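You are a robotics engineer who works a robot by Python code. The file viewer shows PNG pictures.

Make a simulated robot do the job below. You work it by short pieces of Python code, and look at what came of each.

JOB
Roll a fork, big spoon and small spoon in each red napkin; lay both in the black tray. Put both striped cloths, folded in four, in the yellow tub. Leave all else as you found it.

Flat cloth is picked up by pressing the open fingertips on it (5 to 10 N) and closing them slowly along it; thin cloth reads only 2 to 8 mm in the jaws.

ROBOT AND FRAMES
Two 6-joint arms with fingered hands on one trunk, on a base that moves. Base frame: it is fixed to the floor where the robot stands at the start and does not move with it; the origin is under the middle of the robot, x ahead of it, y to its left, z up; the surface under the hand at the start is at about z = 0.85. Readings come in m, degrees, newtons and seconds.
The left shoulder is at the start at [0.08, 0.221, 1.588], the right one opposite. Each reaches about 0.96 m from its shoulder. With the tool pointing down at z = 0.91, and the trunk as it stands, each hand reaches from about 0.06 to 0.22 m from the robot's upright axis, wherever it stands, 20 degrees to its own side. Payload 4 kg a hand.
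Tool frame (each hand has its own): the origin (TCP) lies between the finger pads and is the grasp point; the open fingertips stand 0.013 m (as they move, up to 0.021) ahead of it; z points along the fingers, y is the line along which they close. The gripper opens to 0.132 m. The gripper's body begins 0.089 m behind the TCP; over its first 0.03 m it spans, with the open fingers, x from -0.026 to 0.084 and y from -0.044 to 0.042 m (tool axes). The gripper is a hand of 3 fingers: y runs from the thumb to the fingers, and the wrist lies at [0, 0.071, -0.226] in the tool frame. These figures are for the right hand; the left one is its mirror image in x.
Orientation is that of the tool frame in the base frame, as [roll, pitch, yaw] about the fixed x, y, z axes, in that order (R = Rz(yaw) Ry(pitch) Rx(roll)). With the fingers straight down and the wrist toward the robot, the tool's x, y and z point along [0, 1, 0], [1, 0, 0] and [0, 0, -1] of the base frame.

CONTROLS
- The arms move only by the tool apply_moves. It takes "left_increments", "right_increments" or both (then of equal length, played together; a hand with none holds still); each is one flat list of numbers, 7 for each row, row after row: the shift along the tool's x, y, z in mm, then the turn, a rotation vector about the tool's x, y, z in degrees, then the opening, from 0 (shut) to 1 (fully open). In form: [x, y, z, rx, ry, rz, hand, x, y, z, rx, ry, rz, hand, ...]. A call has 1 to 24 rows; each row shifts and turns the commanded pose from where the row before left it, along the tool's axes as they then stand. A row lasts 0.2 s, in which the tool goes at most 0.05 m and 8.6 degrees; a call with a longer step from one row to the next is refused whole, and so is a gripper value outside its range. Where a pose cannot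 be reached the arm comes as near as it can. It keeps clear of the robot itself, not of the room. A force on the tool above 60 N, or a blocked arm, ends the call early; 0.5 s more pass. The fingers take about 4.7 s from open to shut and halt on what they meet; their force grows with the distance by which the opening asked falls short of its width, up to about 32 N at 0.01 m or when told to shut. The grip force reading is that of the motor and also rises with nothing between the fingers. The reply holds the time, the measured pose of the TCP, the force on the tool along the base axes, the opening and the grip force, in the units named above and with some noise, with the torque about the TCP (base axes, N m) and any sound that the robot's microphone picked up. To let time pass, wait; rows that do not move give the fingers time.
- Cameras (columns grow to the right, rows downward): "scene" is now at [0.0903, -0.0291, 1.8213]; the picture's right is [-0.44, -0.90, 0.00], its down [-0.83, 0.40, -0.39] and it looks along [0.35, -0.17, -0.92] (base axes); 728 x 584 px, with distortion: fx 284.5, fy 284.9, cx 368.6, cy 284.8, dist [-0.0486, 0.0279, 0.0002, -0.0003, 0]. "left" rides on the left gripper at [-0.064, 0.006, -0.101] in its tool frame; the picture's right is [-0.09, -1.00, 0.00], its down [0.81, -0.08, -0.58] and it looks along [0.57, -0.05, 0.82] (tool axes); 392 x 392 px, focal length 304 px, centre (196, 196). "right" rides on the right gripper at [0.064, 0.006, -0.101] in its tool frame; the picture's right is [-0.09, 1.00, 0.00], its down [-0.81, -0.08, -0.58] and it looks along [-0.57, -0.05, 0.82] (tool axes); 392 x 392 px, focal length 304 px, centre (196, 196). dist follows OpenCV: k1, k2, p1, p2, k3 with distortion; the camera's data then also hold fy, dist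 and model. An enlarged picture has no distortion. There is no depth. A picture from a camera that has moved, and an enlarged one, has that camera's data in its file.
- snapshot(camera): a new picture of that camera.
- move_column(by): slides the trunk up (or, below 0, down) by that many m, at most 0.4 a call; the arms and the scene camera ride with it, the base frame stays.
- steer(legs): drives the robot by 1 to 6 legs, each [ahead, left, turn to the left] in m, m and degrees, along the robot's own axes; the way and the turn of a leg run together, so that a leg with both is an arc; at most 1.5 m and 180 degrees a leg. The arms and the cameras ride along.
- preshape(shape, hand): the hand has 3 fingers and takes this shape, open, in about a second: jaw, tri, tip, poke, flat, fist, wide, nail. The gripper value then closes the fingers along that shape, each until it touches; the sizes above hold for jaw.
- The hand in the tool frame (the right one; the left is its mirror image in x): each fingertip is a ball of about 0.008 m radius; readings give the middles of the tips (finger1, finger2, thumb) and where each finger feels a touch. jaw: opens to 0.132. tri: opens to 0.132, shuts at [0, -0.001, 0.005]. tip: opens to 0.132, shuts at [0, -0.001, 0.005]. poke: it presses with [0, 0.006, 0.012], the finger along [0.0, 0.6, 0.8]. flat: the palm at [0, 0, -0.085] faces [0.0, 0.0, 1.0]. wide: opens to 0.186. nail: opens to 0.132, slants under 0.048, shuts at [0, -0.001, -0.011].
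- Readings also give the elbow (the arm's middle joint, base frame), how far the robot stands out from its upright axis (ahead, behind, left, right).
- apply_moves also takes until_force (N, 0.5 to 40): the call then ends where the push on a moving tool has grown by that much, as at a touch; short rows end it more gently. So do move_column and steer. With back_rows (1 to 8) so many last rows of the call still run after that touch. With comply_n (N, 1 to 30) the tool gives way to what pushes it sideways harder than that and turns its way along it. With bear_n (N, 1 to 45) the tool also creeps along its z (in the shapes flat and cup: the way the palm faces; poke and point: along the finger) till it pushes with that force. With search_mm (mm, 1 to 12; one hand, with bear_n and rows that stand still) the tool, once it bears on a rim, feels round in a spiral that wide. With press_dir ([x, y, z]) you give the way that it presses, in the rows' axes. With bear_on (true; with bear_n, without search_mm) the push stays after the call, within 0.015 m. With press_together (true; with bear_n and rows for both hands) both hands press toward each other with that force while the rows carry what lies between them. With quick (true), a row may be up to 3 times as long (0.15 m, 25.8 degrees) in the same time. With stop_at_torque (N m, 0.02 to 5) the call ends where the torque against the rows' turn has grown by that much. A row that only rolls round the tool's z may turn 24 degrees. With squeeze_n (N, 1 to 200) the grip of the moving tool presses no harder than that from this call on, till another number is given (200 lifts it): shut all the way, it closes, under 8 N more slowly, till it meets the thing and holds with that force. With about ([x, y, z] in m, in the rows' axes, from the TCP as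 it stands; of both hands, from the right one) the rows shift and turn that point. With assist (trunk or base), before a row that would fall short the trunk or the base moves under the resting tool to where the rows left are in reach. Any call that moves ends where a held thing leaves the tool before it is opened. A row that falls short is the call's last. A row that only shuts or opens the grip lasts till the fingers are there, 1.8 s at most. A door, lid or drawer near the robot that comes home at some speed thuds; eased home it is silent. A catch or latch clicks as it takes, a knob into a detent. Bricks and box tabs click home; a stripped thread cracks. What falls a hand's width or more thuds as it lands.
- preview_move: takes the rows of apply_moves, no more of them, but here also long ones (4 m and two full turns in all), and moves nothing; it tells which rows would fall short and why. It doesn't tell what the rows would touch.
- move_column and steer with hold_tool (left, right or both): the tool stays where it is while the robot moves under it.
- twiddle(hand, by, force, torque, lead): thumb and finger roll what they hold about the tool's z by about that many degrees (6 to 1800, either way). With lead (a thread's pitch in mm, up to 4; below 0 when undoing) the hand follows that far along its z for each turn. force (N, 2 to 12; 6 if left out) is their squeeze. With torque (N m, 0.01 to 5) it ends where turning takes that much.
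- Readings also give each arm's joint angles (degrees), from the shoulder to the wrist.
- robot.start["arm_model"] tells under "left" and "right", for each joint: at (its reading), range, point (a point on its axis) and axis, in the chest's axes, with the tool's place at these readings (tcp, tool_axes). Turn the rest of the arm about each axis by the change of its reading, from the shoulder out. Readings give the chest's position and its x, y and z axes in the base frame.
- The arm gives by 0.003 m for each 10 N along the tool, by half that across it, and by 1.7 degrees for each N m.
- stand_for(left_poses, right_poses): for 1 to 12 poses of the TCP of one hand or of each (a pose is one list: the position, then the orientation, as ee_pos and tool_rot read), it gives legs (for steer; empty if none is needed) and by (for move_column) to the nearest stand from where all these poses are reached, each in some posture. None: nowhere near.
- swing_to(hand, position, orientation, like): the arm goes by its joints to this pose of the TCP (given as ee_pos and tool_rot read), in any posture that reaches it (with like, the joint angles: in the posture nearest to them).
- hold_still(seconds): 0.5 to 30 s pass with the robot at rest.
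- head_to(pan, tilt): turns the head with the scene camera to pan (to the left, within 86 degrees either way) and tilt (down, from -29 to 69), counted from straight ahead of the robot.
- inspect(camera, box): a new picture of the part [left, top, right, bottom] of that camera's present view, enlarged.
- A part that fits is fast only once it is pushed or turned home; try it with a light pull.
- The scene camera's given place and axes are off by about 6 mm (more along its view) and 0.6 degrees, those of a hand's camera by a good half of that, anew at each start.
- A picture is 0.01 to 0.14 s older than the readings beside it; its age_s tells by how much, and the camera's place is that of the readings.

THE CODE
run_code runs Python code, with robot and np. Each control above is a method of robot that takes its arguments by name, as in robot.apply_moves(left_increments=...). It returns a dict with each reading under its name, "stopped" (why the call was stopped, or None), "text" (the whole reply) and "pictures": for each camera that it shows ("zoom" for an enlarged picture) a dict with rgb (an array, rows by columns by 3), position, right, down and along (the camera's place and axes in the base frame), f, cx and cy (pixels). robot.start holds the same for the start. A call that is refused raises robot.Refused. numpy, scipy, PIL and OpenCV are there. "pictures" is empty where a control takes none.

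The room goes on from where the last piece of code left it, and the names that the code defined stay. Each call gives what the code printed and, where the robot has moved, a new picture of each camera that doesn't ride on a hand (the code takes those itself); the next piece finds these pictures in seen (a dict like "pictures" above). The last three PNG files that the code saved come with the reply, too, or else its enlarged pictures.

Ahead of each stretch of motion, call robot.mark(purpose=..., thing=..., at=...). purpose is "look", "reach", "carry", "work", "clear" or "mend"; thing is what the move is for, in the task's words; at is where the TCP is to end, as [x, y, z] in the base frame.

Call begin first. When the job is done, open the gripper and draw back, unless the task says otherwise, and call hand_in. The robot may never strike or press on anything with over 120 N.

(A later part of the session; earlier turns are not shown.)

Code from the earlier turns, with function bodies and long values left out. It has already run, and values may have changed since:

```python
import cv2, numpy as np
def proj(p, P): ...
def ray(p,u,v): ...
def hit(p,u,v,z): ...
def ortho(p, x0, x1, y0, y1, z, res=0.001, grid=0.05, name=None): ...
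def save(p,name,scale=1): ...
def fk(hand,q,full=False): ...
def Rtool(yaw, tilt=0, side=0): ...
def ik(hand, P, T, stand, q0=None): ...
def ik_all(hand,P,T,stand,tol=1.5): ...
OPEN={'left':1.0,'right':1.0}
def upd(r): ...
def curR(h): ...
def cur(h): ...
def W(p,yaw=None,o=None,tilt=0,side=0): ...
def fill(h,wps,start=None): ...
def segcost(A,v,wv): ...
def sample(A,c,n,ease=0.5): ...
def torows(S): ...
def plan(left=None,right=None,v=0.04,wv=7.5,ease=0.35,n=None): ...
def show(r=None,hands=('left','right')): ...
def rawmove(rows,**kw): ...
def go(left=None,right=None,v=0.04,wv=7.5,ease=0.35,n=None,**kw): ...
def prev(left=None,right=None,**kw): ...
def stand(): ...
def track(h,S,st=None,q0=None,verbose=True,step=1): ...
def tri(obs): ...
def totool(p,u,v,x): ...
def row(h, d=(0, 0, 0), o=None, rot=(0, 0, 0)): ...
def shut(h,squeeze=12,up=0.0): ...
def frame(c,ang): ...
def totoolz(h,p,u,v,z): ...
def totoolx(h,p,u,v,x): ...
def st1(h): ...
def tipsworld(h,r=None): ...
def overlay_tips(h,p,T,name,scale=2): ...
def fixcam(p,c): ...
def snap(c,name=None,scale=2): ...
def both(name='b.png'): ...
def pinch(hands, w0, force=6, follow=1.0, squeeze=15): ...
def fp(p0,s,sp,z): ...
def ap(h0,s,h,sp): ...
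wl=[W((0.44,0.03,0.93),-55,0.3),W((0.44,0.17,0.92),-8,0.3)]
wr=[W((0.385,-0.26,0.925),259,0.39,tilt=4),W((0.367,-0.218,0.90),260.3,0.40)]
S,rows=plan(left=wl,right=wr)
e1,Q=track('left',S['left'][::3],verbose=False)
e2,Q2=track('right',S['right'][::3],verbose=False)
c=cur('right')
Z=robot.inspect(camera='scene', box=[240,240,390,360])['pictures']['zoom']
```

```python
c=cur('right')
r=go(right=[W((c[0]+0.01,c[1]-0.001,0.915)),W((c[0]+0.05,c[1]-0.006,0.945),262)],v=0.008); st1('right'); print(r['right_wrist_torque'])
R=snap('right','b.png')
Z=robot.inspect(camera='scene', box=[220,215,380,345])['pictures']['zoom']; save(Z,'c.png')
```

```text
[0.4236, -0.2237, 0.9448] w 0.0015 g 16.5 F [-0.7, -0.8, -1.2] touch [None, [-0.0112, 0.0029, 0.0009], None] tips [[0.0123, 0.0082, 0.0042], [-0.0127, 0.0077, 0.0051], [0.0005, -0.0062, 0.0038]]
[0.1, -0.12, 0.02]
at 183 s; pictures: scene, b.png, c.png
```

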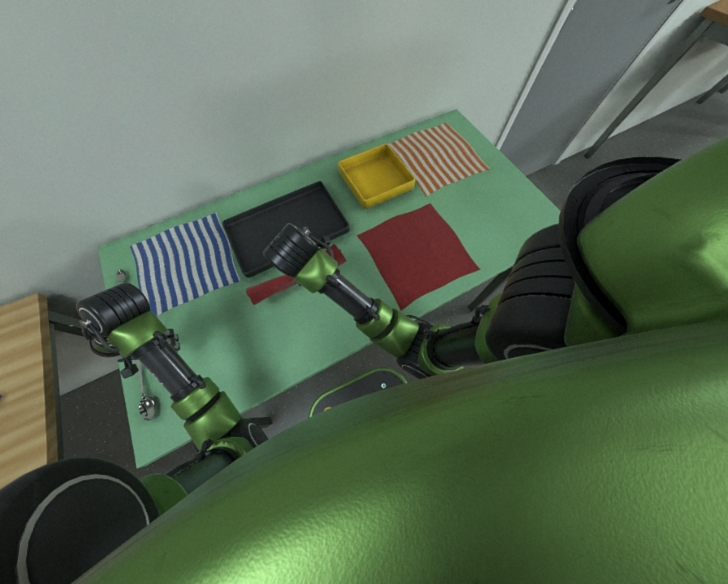

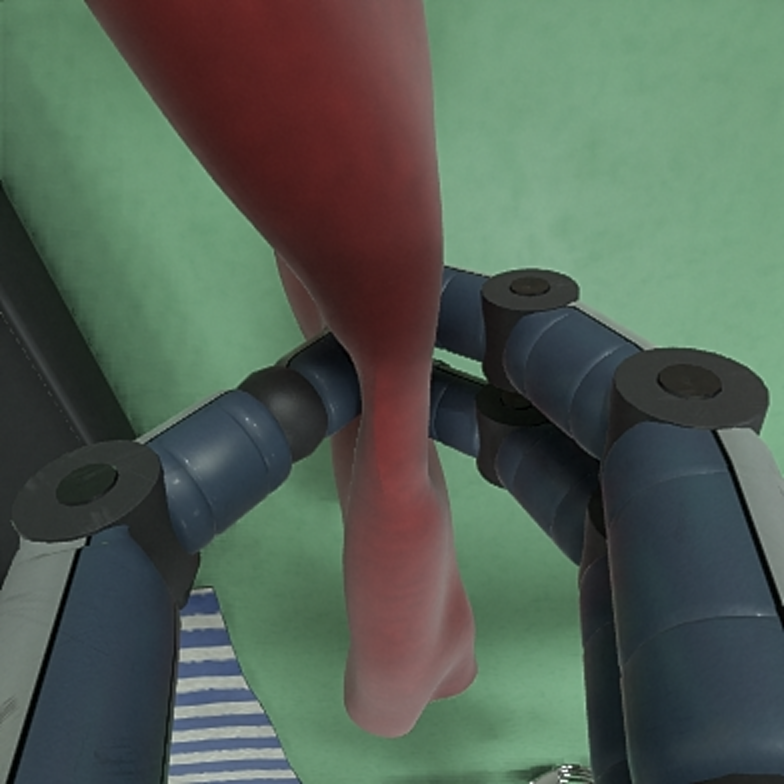

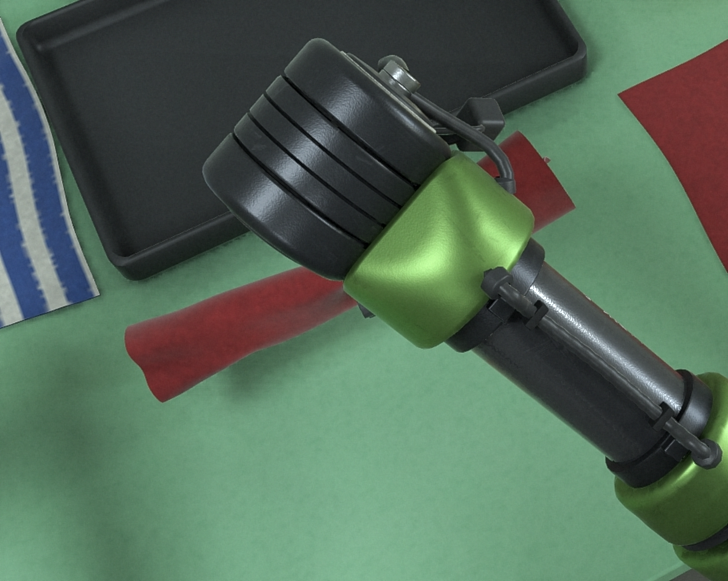

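```python
a=hit(Z,143,364,0.945); b=hit(Z,548,169,0.945); print(a,b,np.degrees(np.arctan2(*(b-a)[1::-1])),np.linalg.norm(a-b),(a+b)/2,cur('right'))
Zt=robot.inspect(camera='scene', box=[210,130,430,290])['pictures']['zoom']
ortho(Zt,0.48,0.84,-0.76,-0.02,0.880,res=0.0006,grid=0.02,name='a.png')
```

```text
[ 0.4346 -0.0795  0.945 ] [ 0.4189 -0.3378  0.945 ] -93.48126272351054 0.25869851906029506 [ 0.4267 -0.2087  0.945 ] [  0.4236  -0.2237   0.9448 261.9      0.1     -0.       0.    ]
at 183 s; pictures: a.png
```

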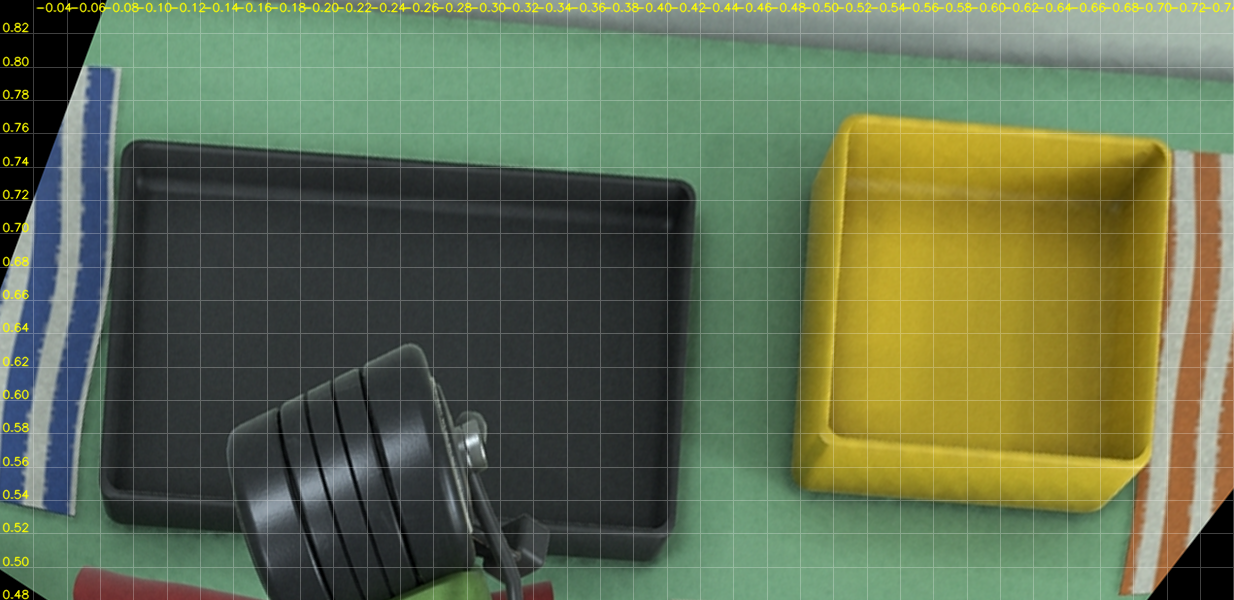

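```python
wr=[W((0.56,-0.258,0.950),261.5),W((0.615,-0.266,0.928),261.5),W((0.655,-0.269,0.902),261.5),W((0.688,-0.2715,0.886),261.5)]
S,rows=plan(right=wr,v=0.016)
e2,Q2=track('right',S['right'][::3],verbose=False); print(e2,Q2.round()[:,[3,5,6]].T)
r=rawmove(rows); st1('right')
R=snap('right','b.png')
Z=robot.inspect(camera='scene', box=[210,160,370,290])['pictures']['zoom']; save(Z,'c.png')
```

```text
8.584348606979318e-12 [[ 120.  116.  109.   98.   84.   71.   59.]
 [ -90.  -89.  -86.  -82.  -74.  -66.  -60.]
 [-151. -154. -156. -158. -158. -157. -157.]]
[0.6888, -0.2707, 0.8876] w 0.0015 g 16.6 F [-0.1, 0.2, -1.0] touch [None, [-0.011, 0.0014, 0.0015], None] tips [[0.0123, 0.0082, 0.0042], [-0.0127, 0.0077, 0.0051], [0.0005, -0.0062, 0.0038]]
at 188 s; pictures: scene, b.png, c.png
```

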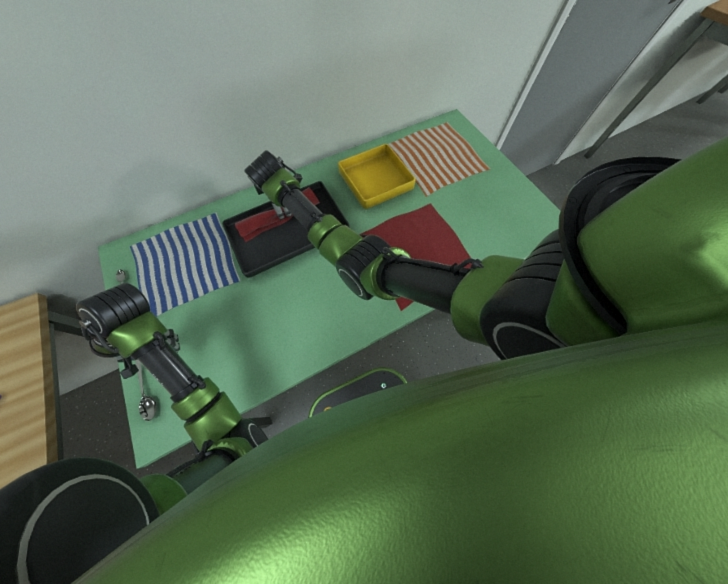

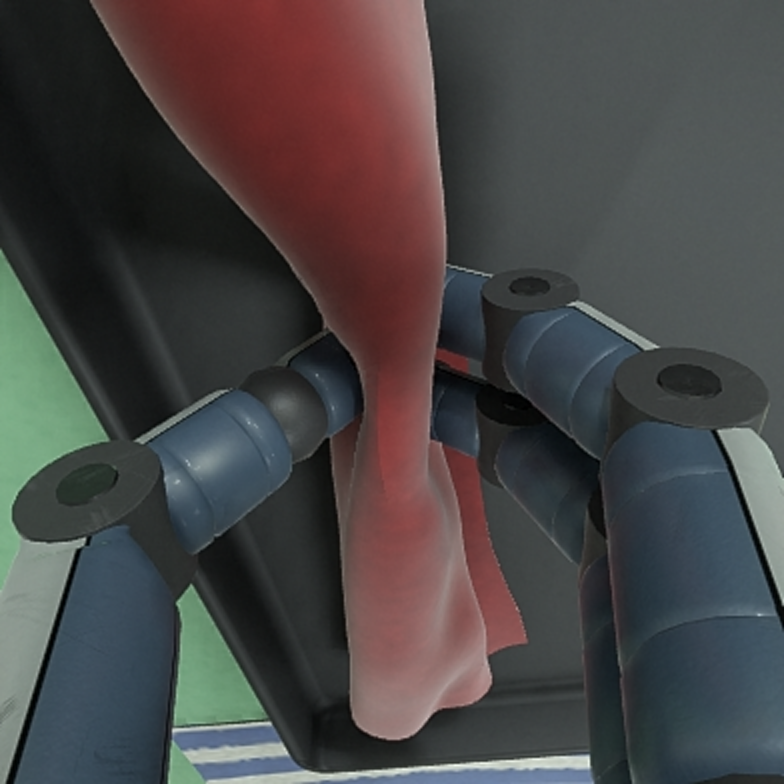

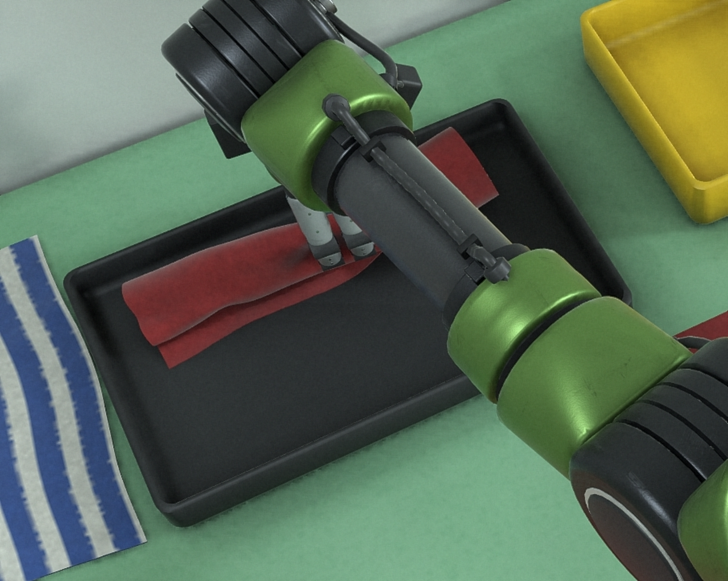

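```python
r=go(right=[W((0.691,-0.271,0.872),261.5)],v=0.003,ease=0,until_force=3); st1('right')
robot.mark(purpose='clear',thing='first napkin roll',at=[0.68,-0.28,0.94])
r=rawmove({'right':np.array([row('right',o=0.12),row('right',(0,0,0.001),o=0.24),row('right',(0,0,0.001),o=0.33),row('right',o=0.33)])}); st1('right')
c=cur('right')
r=go(right=[W((c[0],c[1],0.90),261.5,0.36),W((c[0]-0.01,c[1]-0.01,0.935),260,0.36)],v=0.012)
R=snap('right','b.png')
```

```text
STOP: stopped in row 6 (right hand): the force on the tool changed by as much as was asked; the commanded pose now lies on the row's line, as far along as the tool got
[0.6902, -0.271, 0.8787] w 0.0019 g 15.6 F [-0.2, -0.2, 0.1] touch [None, [-0.0113, 0.0028, 0.0004], None] tips [[0.0123, 0.0082, 0.0042], [-0.0127, 0.0077, 0.0051], [0.0005, -0.0062, 0.0038]]
[0.69, -0.271, 0.8809] w 0.0422 g 0.1 F [0.1, 0.4, 0.1] touch None tips [[0.0117, 0.0299, 0.0051], [-0.0118, 0.0283, 0.0069], [-0.0001, -0.0313, 0.0051]]
at 193 s; pictures: scene, b.png
```

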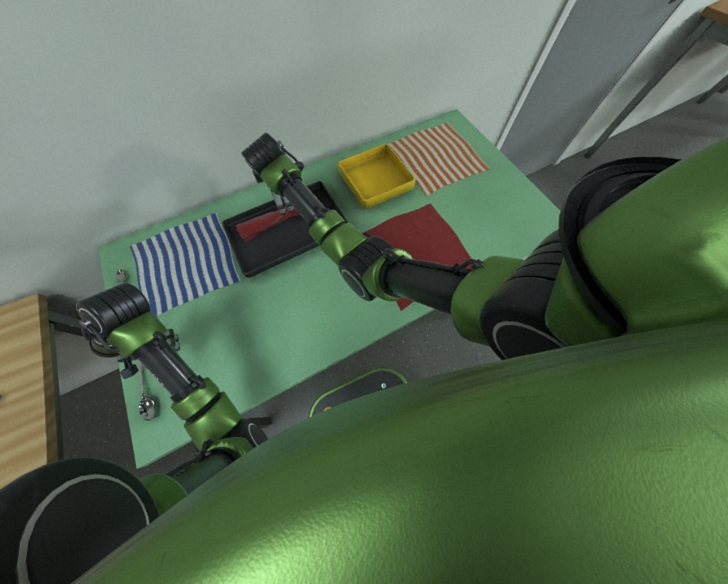

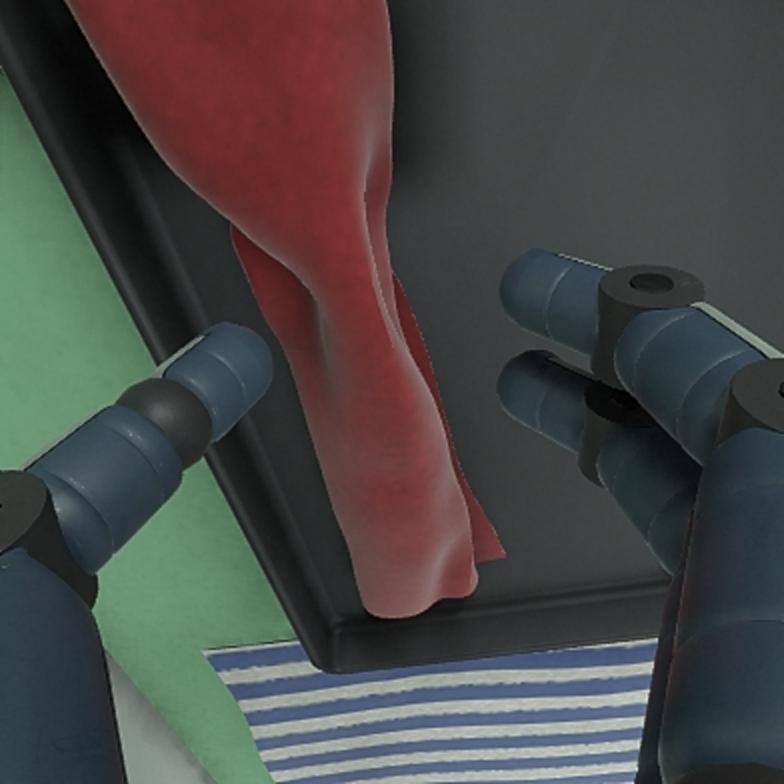

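```python
robot.mark(purpose='reach',thing='big spoon',at=[0.41,0.264,0.868])
wr=[W((0.56,-0.52,0.98),240,0.2),W((0.38,-0.84,0.99),205,0.16)]
wl=[W((0.425,0.24,0.915),-3,0.3),W((0.415,0.264,0.905),-1,0.3)]
S,rows=plan(left=wl,right=wr)
e1,Q=track('left',S['left'][::3],verbose=False); e2,Q2=track('right',S['right'][::3],verbose=False); print(e1,e2,Q2.round()[:,[0,3,5,6]].T)
if max(e1,e2)<2:
    r=rawmove(rows); r=upd(robot.preshape(shape='nail',hand='left')); OPEN['left']=1.0; show(r)
    L7=snap('left','l.png')
    ortho(L7,0.33,0.53,0.17,0.33,0.860,res=0.00025,grid=0.01,name='a.png')
    Z=robot.inspect(camera='scene', box=[215,170,365,285])['pictures']['zoom']; save(Z,'c.png')
```

```text
9.132686083405382e-12 2.844687586008051e-12 [[ -18.  -12.   -4.   10.   25.   36.   43.]
 [  69.   82.   95.  103.  105.  102.   96.]
 [ -68.  -75.  -82.  -86.  -87.  -86.  -84.]
 [-158. -160. -163. -166. -168. -169. -168.]]
t 198.6 stopped: None | base [-0.028, -0.153, -7.0] chest z 1.3793
  left [0.415  0.2629 0.9057] [-1.2 -0.  -0.1] w 0.1314 g 0.1 F [0.2, -0.5, 0.7] q [29.7, 0.4, 0.0, 117.6, -36.3, -97.4, -125.5]
  right [ 0.3805 -0.841   0.9917] [205.2  -0.    0.3] w 0.0226 g 0.1 F [0.0, 0.7, 0.1] q [43.4, 26.6, 0.0, 97.0, -9.5, -84.5, -168.1]
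at 199 s; pictures: scene, l.png, a.png, c.png
```

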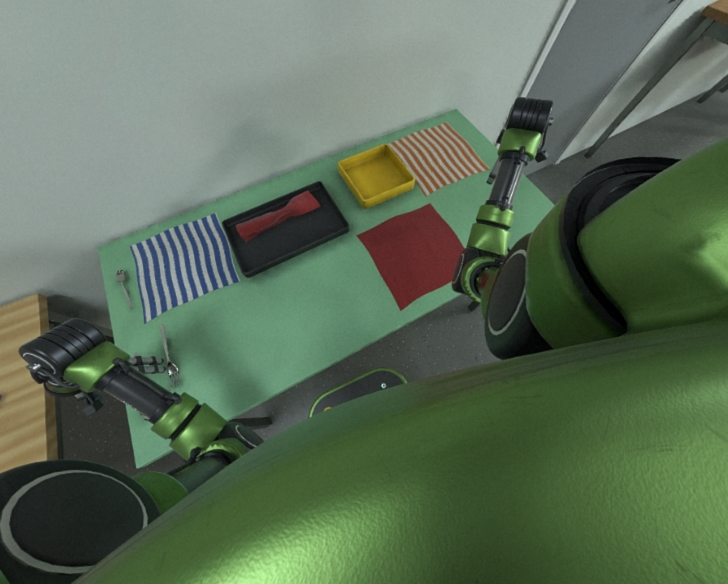

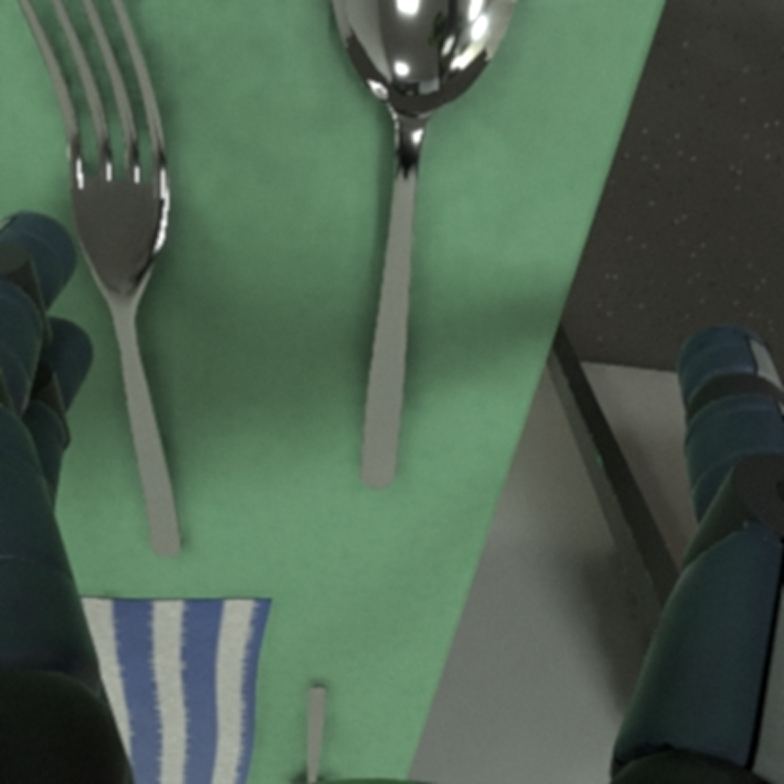

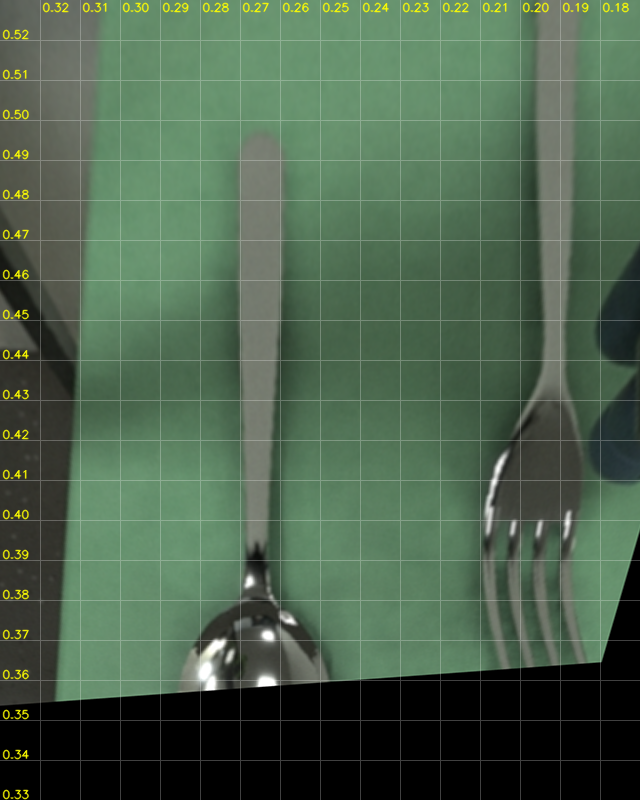

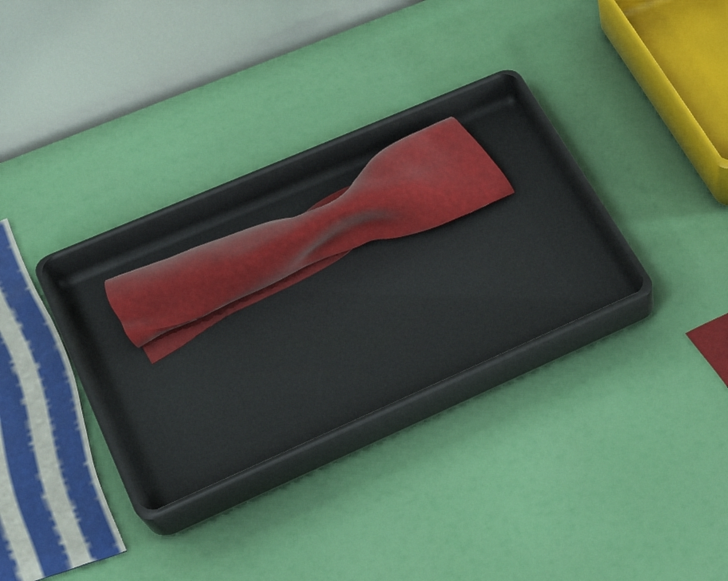

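```python
print(hit(L7,403/2,200/2,0.864),hit(L7,393/2,300/2,0.860),hit(L7,378/2,487/2,0.854),hit(L7,410/2,118/2,0.862))
r=rawmove({'left':np.array([row('left',(0,0,-0.002),o=0.13)]*2+[row('left',o=0.13)]*2)}); st1('left')
r=go(left=[W((0.407,0.2656,0.875),-0.4,0.13,side=-8),W((0.4065,0.2656,0.856),-0.4,0.13,side=-9)],v=0.007,wv=3); st1('left')
L=snap('left','a.png')
```

```text
[0.3985 0.2658 0.864 ] [0.4269 0.2655 0.86  ] [0.5022 0.2658 0.854 ] [0.3807 0.2659 0.862 ]
[0.4151, 0.2628, 0.9014] w 0.0453 g 0.0 F [0.1, -0.1, 0.7] touch None tips [[-0.0127, 0.0279, -0.0103], [0.0112, 0.0286, -0.0103], [0.0, -0.0322, -0.011]]
[0.4068, 0.2655, 0.8561] w 0.0174 g 0.0 F [0.1, 0.1, 0.7] touch None tips [[-0.0121, 0.0164, -0.0103], [0.0117, 0.017, -0.0113], [-0.0003, -0.0184, -0.0117]]
at 202 s; pictures: scene, a.png
```

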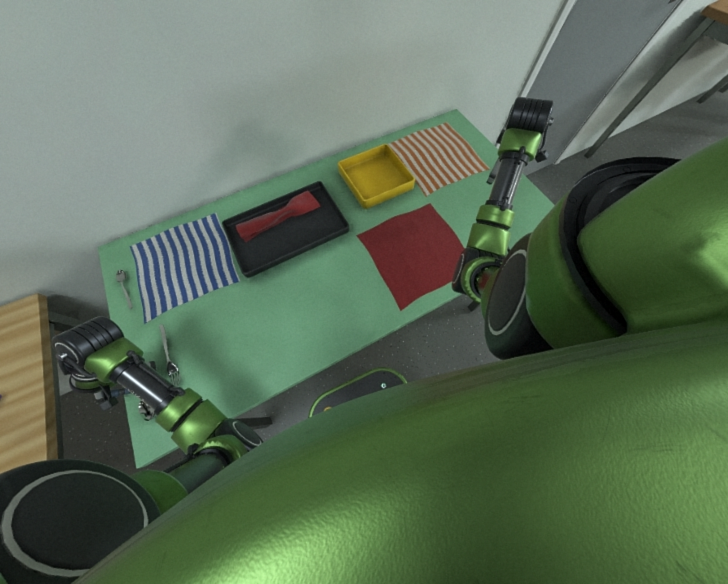

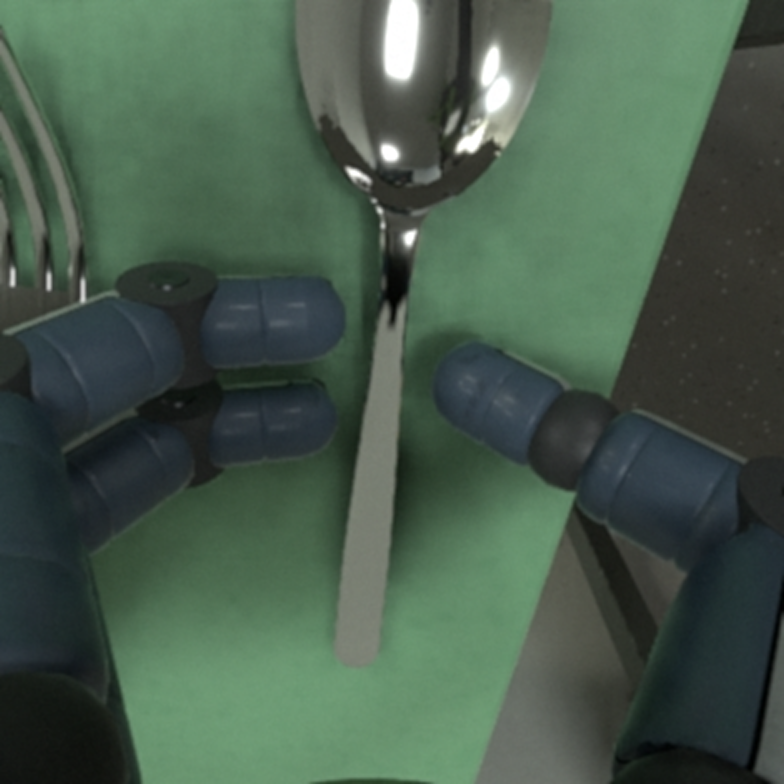

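```python
r=shut('left',8)
robot.mark(purpose='carry',thing='big spoon',at=[0.38,-0.555,0.865])
r=rawmove({'left':np.array([row('left',(0,0,0.0008))]*6+[row('left',(0,0,0.002))]*3+[row('left',(0,0,0.004))]*3)}); st1('left')
L=snap('left','l.png')
```

```text
left w 0.0015 g 5.1 F [0.4, 0.0, 5.0] touch [[-0.0127, 0.0021, -0.0078], [0.0126, 0.0035, -0.0058], [-0.0001, -0.0034, -0.0066]] tips [[-0.0123, 0.0075, -0.0122], [0.0114, 0.0089, -0.0109], [0.0004, -0.0071, -0.014]]
[0.407, 0.266, 0.8792] w 0.0 g 7.7 F [0.5, -0.5, -0.8] touch [[-0.012, 0.0002, -0.0036], [0.0097, 0.002, -0.0055], [-0.001, -0.0041, -0.0045]] tips [[-0.0118, 0.0067, -0.0102], [0.0119, 0.0086, -0.011], [-0.0002, -0.0075, -0.0128]]
at 207 s; pictures: scene, l.png
```

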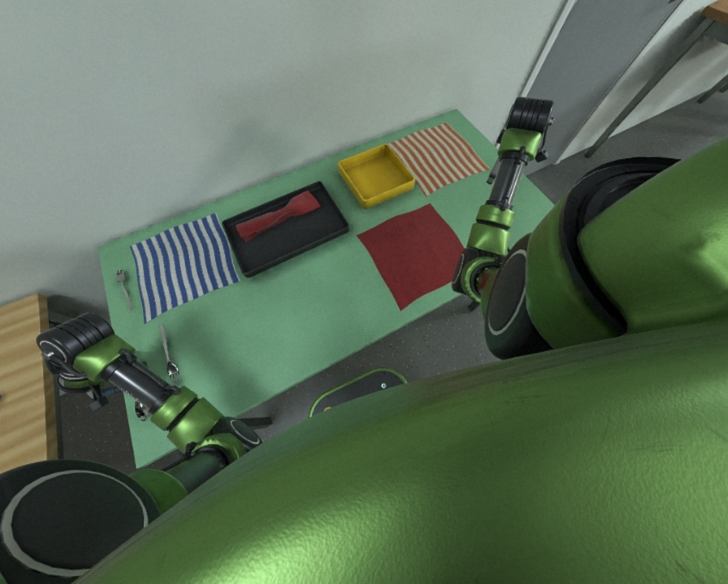

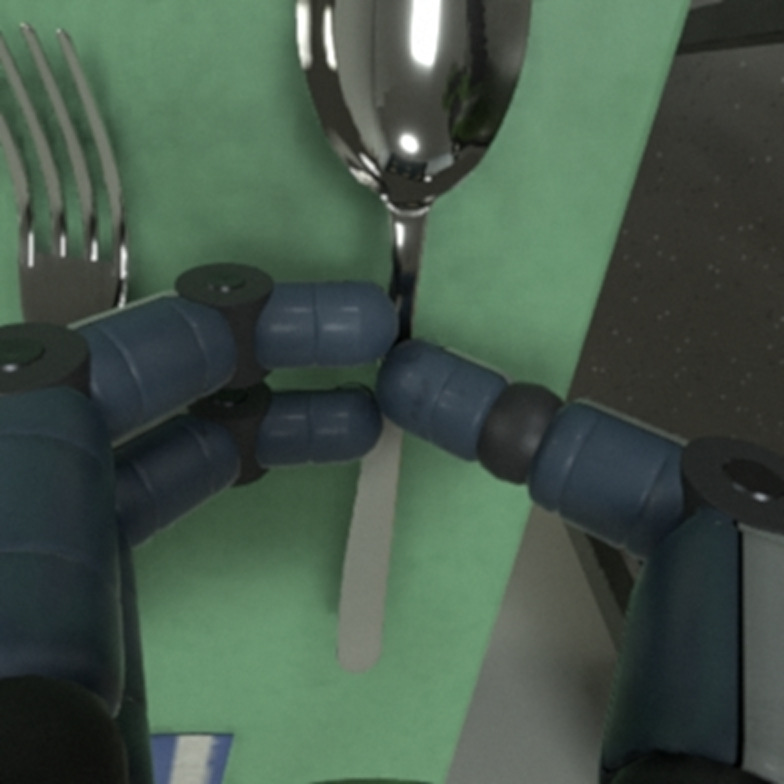

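```python
N2=frame((0.3765,-0.559),-5.3)
t=N2(0.0045,0.0035,0.875)
wl=[W((0.415,0.23,0.91),-7,side=-9),W((0.45,-0.10,0.925),-50,side=-9),W((0.40,-0.47,0.91),-84,side=-9),W(t,-90.8,side=-9)]
S,rows=plan(left=wl,v=0.04,wv=6)
e1,Q=track('left',np.vstack([S['left'][::3],W(N2(0.0045,0.0035,0.86),-90.8,0,side=-9)]),verbose=False); print(e1,len(rows['left']),Q.round()[:,[0,3,5,6]].T)
pv=prev(left=wl,v=0.04,wv=6)
if e1<2 and 'short' not in pv['text']:
    r=rawmove(rows); show(r,['left']); st1('left')
    L=snap('left','l.png')
    ortho(L,0.22,0.54,-0.74,-0.42,0.8535,res=0.0004,grid=0.02,name='a.png')
```

```text
16.0551621875641 24 [[  28.   19.    5.  -14.  -32.  -46.  -55.  -60.  -63.  -63.]
 [ 110.  117.  119.  117.  107.   92.   73.   49.   12.   12.]
 [-100. -104. -106. -108. -108. -105.  -98.  -88.  -68.  -66.]
 [-126. -132. -132. -130. -127. -123. -118. -113.  -99.  -98.]]
24 rows: left hand would fall short: row 24 (row 24: the arm is stretched; short by 0.025 m and 2.0 degrees; the last pose is in reach with the trunk moved by -0.1 m; with assist the robot looks for a place from which the rows are in reach)
left fingertips at the last pose, as now bent (base frame): [[0.374, -0.545, 0.886], [0.373, -0.569, 0.882], [0.388, -0.558, 0.886]]
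at 207 s; pictures: scene
```

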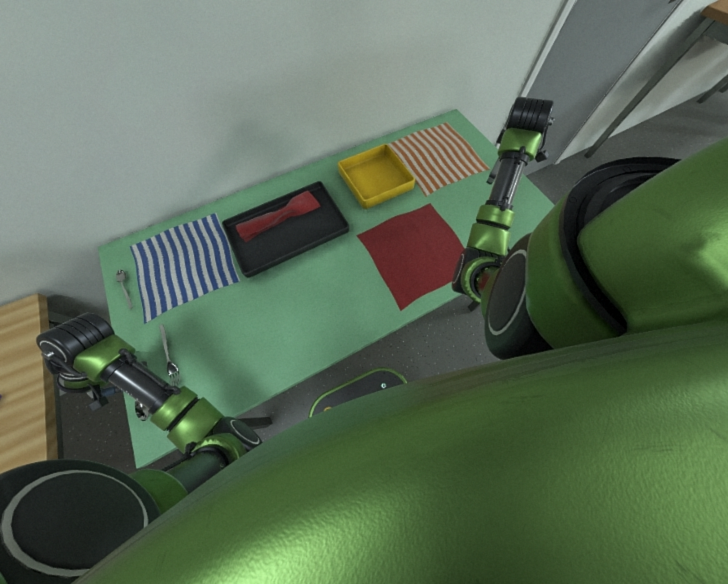

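```python
r=go(left=[W((0.412,0.25,0.905),-4,side=-9)],v=0.012)
r=upd(robot.steer(legs=[[0.04,-0.07,0]])); show(r)
wl=[W((0.45,-0.12,0.92),-50,side=-9),W((0.40,-0.47,0.91),-84,side=-9),W(t,-90.8,side=-9)]
S,rows=plan(left=wl,v=0.04,wv=6)
e1,Q=track('left',np.vstack([S['left'][::3],W(N2(0.0045,0.0035,0.86),-90.8,0,side=-9)]),verbose=False); print(e1,len(rows['left']),Q.round()[:,[0,3,5,6]].T)
pv=prev(left=wl,v=0.04,wv=6)
if e1<2 and 'short' not in pv['text']:
    r=rawmove(rows); show(r,['left']); st1('left')
    L=snap('left','l.png')
    ortho(L,0.22,0.54,-0.74,-0.42,0.8535,res=0.0004,grid=0.02,name='a.png')
```

```text
t 210.5 stopped: None | base [0.0051, -0.2302, -6.9] chest z 1.3793
  left [0.4425 0.1774 0.9045] [-4.  -0.1 -9.3] w 0.0 g 8.0 F [0.3, -0.1, 0.2] q [25.9, 3.4, 0.0, 113.5, -41.1, -102.6, -130.7]
  right [ 0.4113 -0.9135  0.9933] [205.2  -0.    0.3] w 0.0226 g 0.1 F [-0.2, 0.3, 0.2] q [43.4, 26.5, 0.0, 97.2, -9.5, -84.7, -168.1]
2.8764475702474848e-11 21 [[  26.   15.   -1.  -22.  -41.  -53.  -60.  -64.  -64.]
 [ 113.  119.  123.  120.  110.   95.   78.   58.   55.]
 [-102. -103. -104. -106. -107. -103.  -97.  -88.  -86.]
 [-131. -133. -133. -131. -128. -124. -121. -114. -113.]]
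21 rows: every row is in reach
left fingertips at the last pose, as now bent (base frame): [[0.376, -0.547, 0.887], [0.374, -0.57, 0.884], [0.39, -0.559, 0.887]]
t 215.3 stopped: None | base [0.0051, -0.2302, -6.9] chest z 1.3793
  left [ 0.382  -0.5572  0.8743] [-90.8  -0.   -9.1] w 0.0 g 7.6 F [0.1, -0.1, 0.7] q [-63.8, 37.5, 0.0, 57.8, -40.3, -87.9, -114.4]
[0.382, -0.5572, 0.8743] w 0.0 g 7.6 F [0.1, -0.1, 0.7] touch [[-0.0148, 0.0015, -0.0035], [0.0108, 0.0018, -0.0059], [-0.001, -0.0048, -0.0037]] tips [[-0.0118, 0.0067, -0.0102], [0.0119, 0.0075, -0.0123], [-0.0002, -0.0075, -0.0128]]
at 215 s; pictures: scene, l.png, a.png
```

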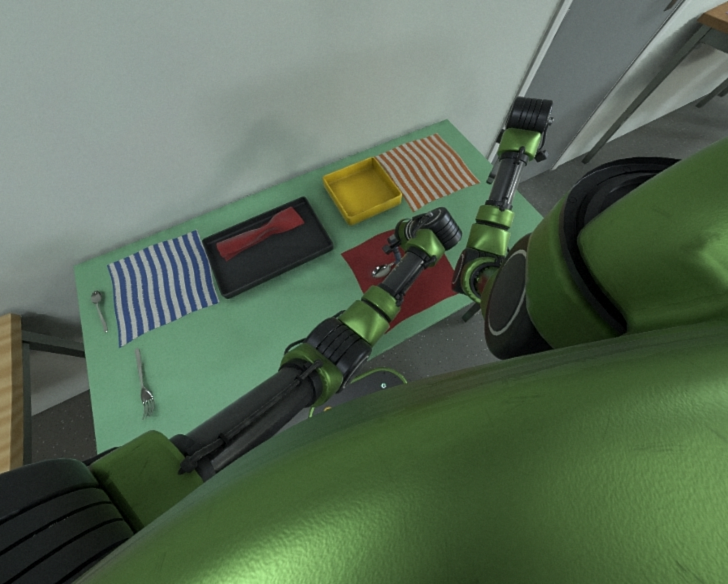

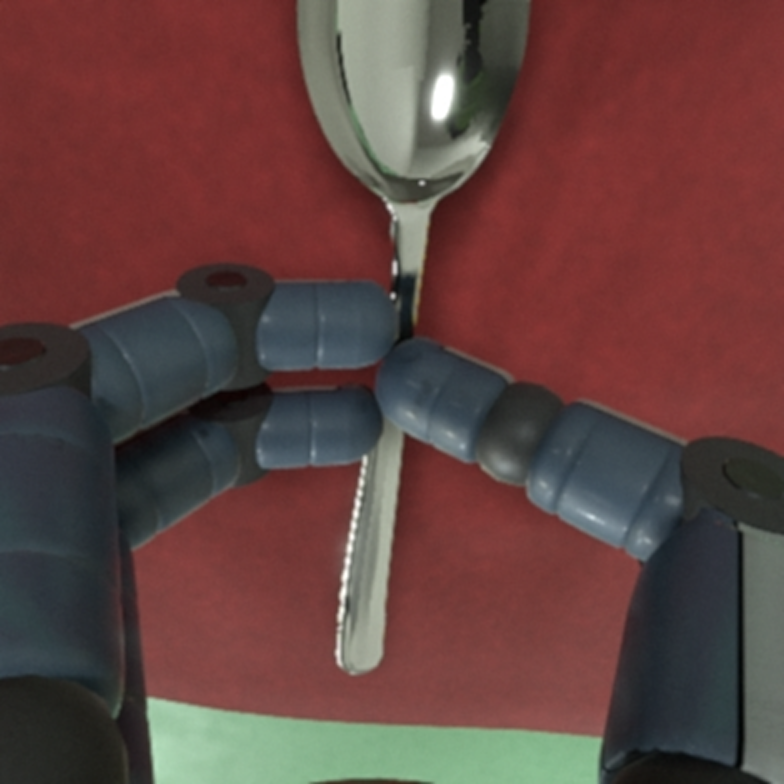

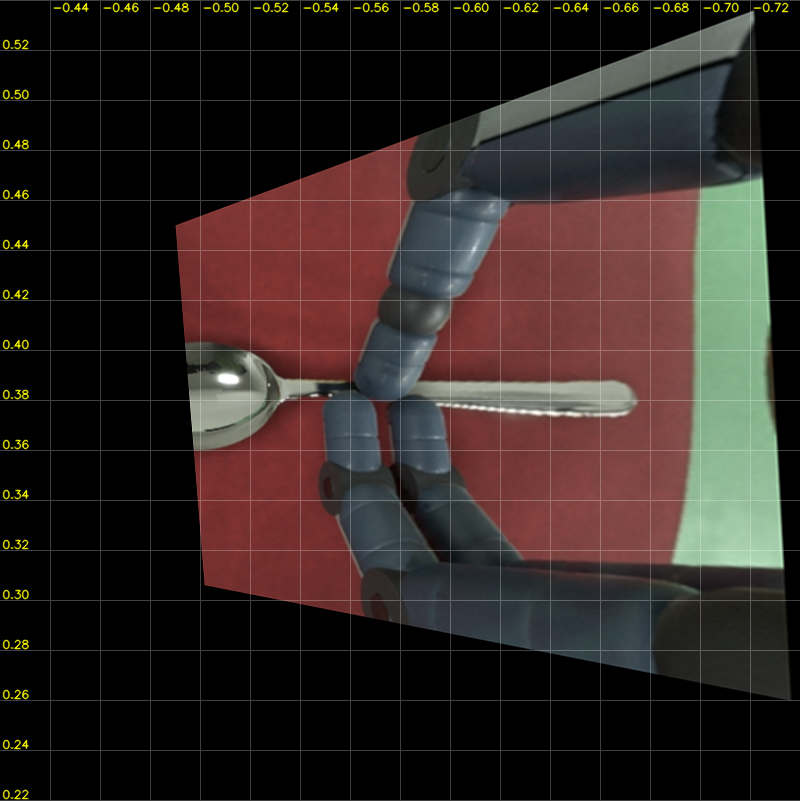

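```python
r=go(left=[W(N2(0.0045,0.0035,0.8595),-90.8,side=-9)],v=0.004,ease=0,until_force=3); st1('left')
robot.mark(purpose='clear',thing='big spoon',at=N2(0.0045,0.0035,0.89).tolist())
r=rawmove({'left':np.array([row('left',o=0.13)])})
c=cur('left')
robot.mark(purpose='reach',thing='fork',at=[0.451,0.1915,0.8515])
wl=[W((c[0],c[1]+0.003,0.89),-90,0.14,side=-8),W((0.41,-0.42,0.92),-80,side=-6),W((0.46,-0.10,0.925),-42,side=-5),W((0.452,0.16,0.905),-5,side=-5),W((0.451,0.1915,0.878),-1.5,0.13,side=-5)]
S,rows=plan(left=wl,v=0.045,wv=7)
e1,Q=track('left',S['left'][::3],verbose=False); print(e1,len(rows['left']))
r=rawmove(rows); st1('left')
L=snap('left','l.png')
ortho(L,0.38,0.56,0.13,0.25,0.859,res=0.00025,grid=0.01,name='a.png')
Z=robot.inspect(camera='scene', box=[330,200,480,340])['pictures']['zoom']; ortho(Z,0.17,0.53,-0.74,-0.38,0.857,res=0.0005,grid=0.02,name='c.png')
```

```text
[0.3812, -0.5566, 0.8599] w 0.0 g 8.5 F [0.0, -0.2, 1.8] touch [[-0.0156, 0.0007, -0.0047], [0.0139, 0.0018, -0.0048], [0.0015, -0.0041, -0.0035]] tips [[-0.0118, 0.0067, -0.0102], [0.0124, 0.0077, -0.0101], [-0.0002, -0.0075, -0.0128]]
1.5062317117496207e-12 22
[0.4508, 0.1928, 0.8781] w 0.0177 g 0.0 F [0.6, 0.1, 0.6] touch None tips [[-0.0121, 0.0167, -0.011], [0.0113, 0.0169, -0.0105], [-0.0001, -0.0181, -0.0119]]
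at 223 s; pictures: scene, l.png, a.png, c.png
```

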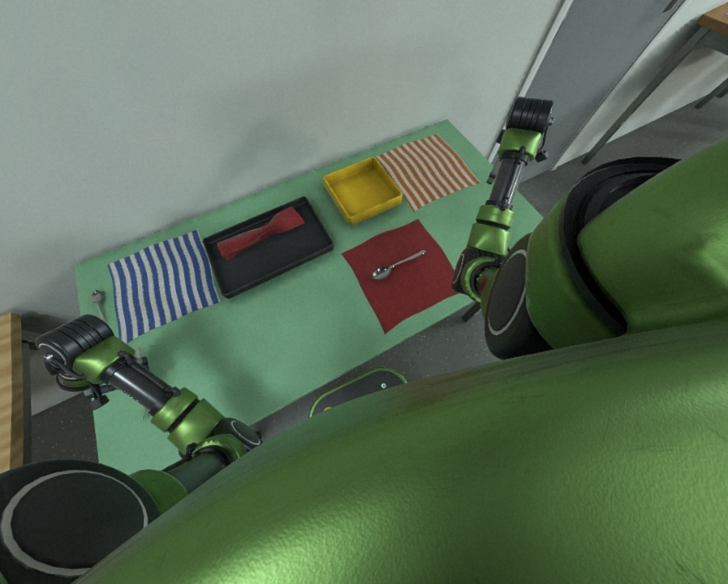

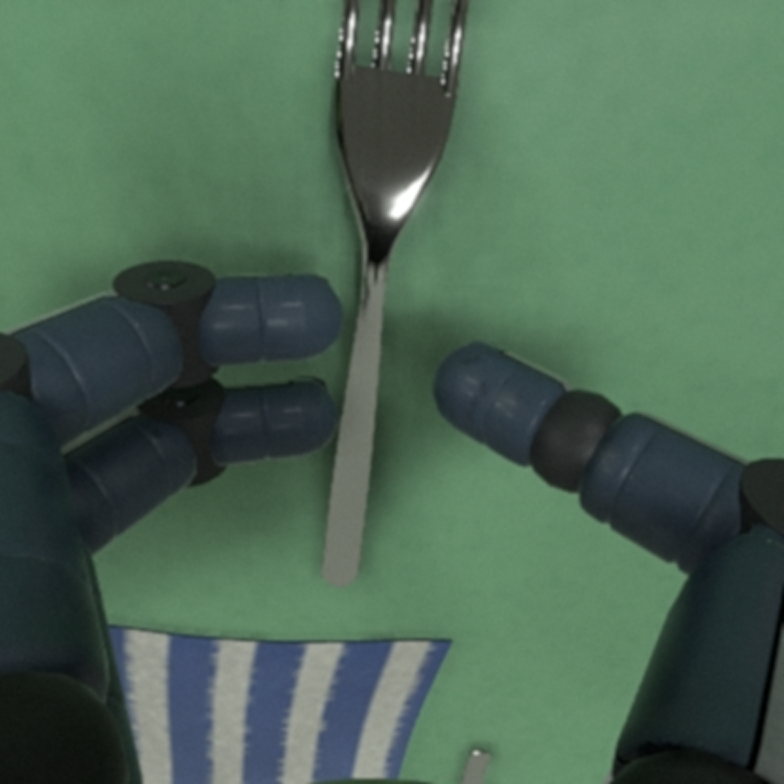

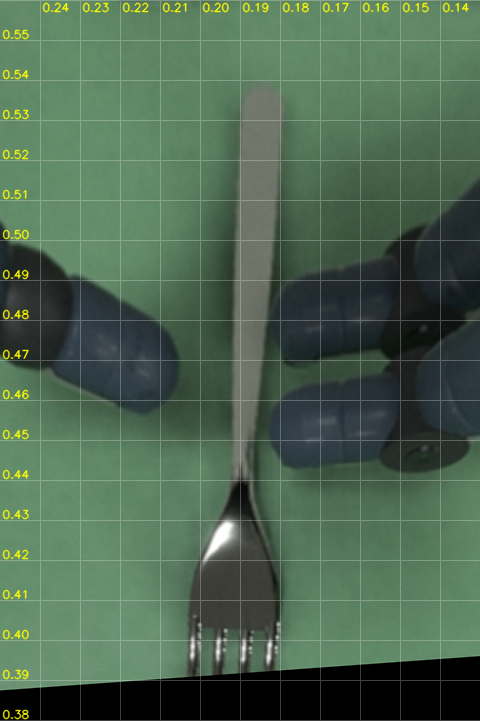

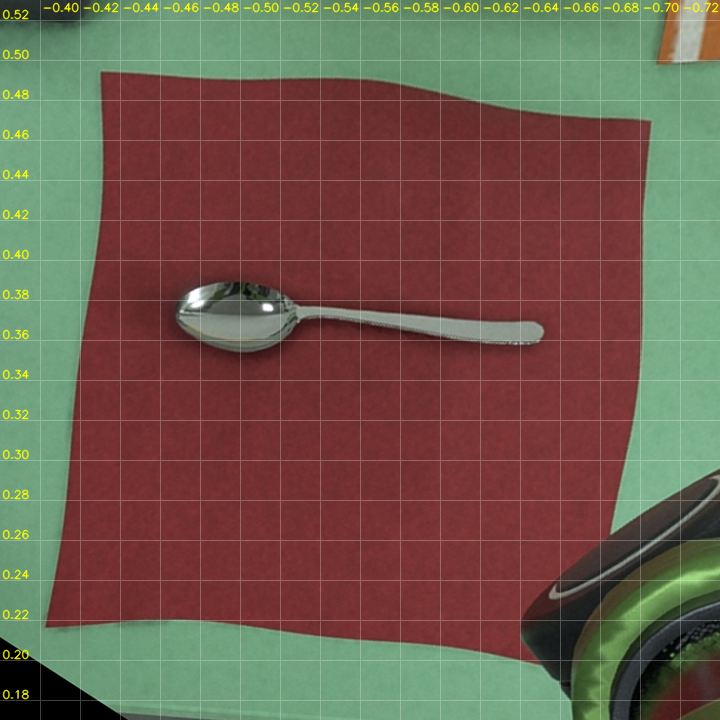

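```python
r=go(left=[W((0.458,0.189,0.864),-3.3,0.13,side=-5),W((0.4585,0.1887,0.8518),-3.3,0.13,side=-5)],v=0.006,until_force=4); st1('left')
r=shut('left',8)
robot.mark(purpose='carry',thing='fork',at=[0.372,-0.555,0.868])
r=rawmove({'left':np.array([row('left',(0,0,0.0008))]*6+[row('left',(0,0,0.002))]*3+[row('left',(0,0,0.004))]*3)}); st1('left')
L=snap('left','l.png')
```

```text
[0.4587, 0.1881, 0.8509] w 0.0177 g 0.0 F [0.3, -0.4, 0.6] touch None tips [[-0.0121, 0.0167, -0.011], [0.0113, 0.0169, -0.0105], [-0.0001, -0.0181, -0.0119]]
left w 0.0028 g 4.6 F [0.4, -0.4, 4.4] touch [[-0.011, 0.0026, -0.0061], [0.0125, 0.003, -0.0063], [-0.0002, -0.0027, -0.0067]] tips [[-0.0123, 0.0079, -0.0111], [0.0123, 0.0093, -0.011], [-0.0001, -0.0087, -0.0141]]
[0.458, 0.1883, 0.8742] w 0.0012 g 8.0 F [0.7, 0.1, -0.3] touch [[-0.0127, 0.002, -0.0049], [0.0106, 0.0024, -0.0059], [0.0034, -0.0052, -0.0054]] tips [[-0.0122, 0.0067, -0.0106], [0.0123, 0.0085, -0.0115], [-0.0011, -0.0074, -0.0139]]
at 230 s; pictures: scene, l.png
```

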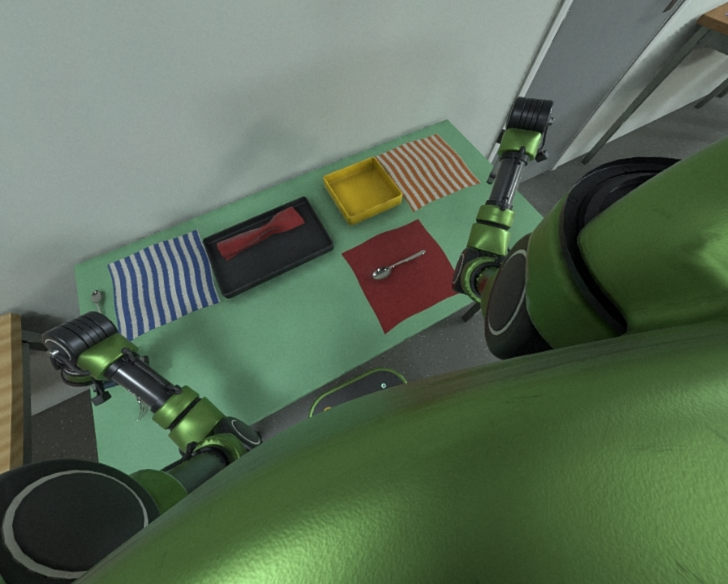

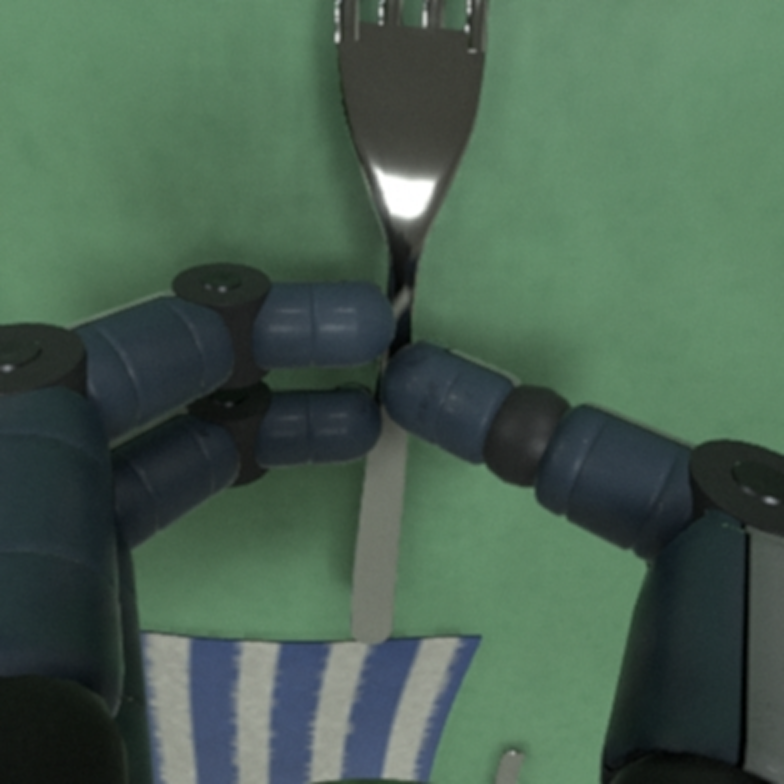

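```python
wl=[W((0.458,0.16,0.905),-8,side=-5),W((0.46,-0.12,0.92),-52,side=-5),W((0.395,-0.47,0.91),-90,side=-5),W((0.373,-0.55,0.882),-99,side=-5)]
r=go(left=wl,v=0.04,wv=6); st1('left')
L=snap('left','a.png')
```

```text
[0.3708, -0.5498, 0.8818] w 0.0012 g 8.0 F [0.1, -0.3, -0.2] touch [[-0.0126, 0.0014, -0.0052], [0.0105, 0.0021, -0.0062], [0.0031, -0.0051, -0.0048]] tips [[-0.0122, 0.0067, -0.0106], [0.0122, 0.0075, -0.0128], [-0.0011, -0.0074, -0.0139]]
at 236 s; pictures: scene, a.png
```

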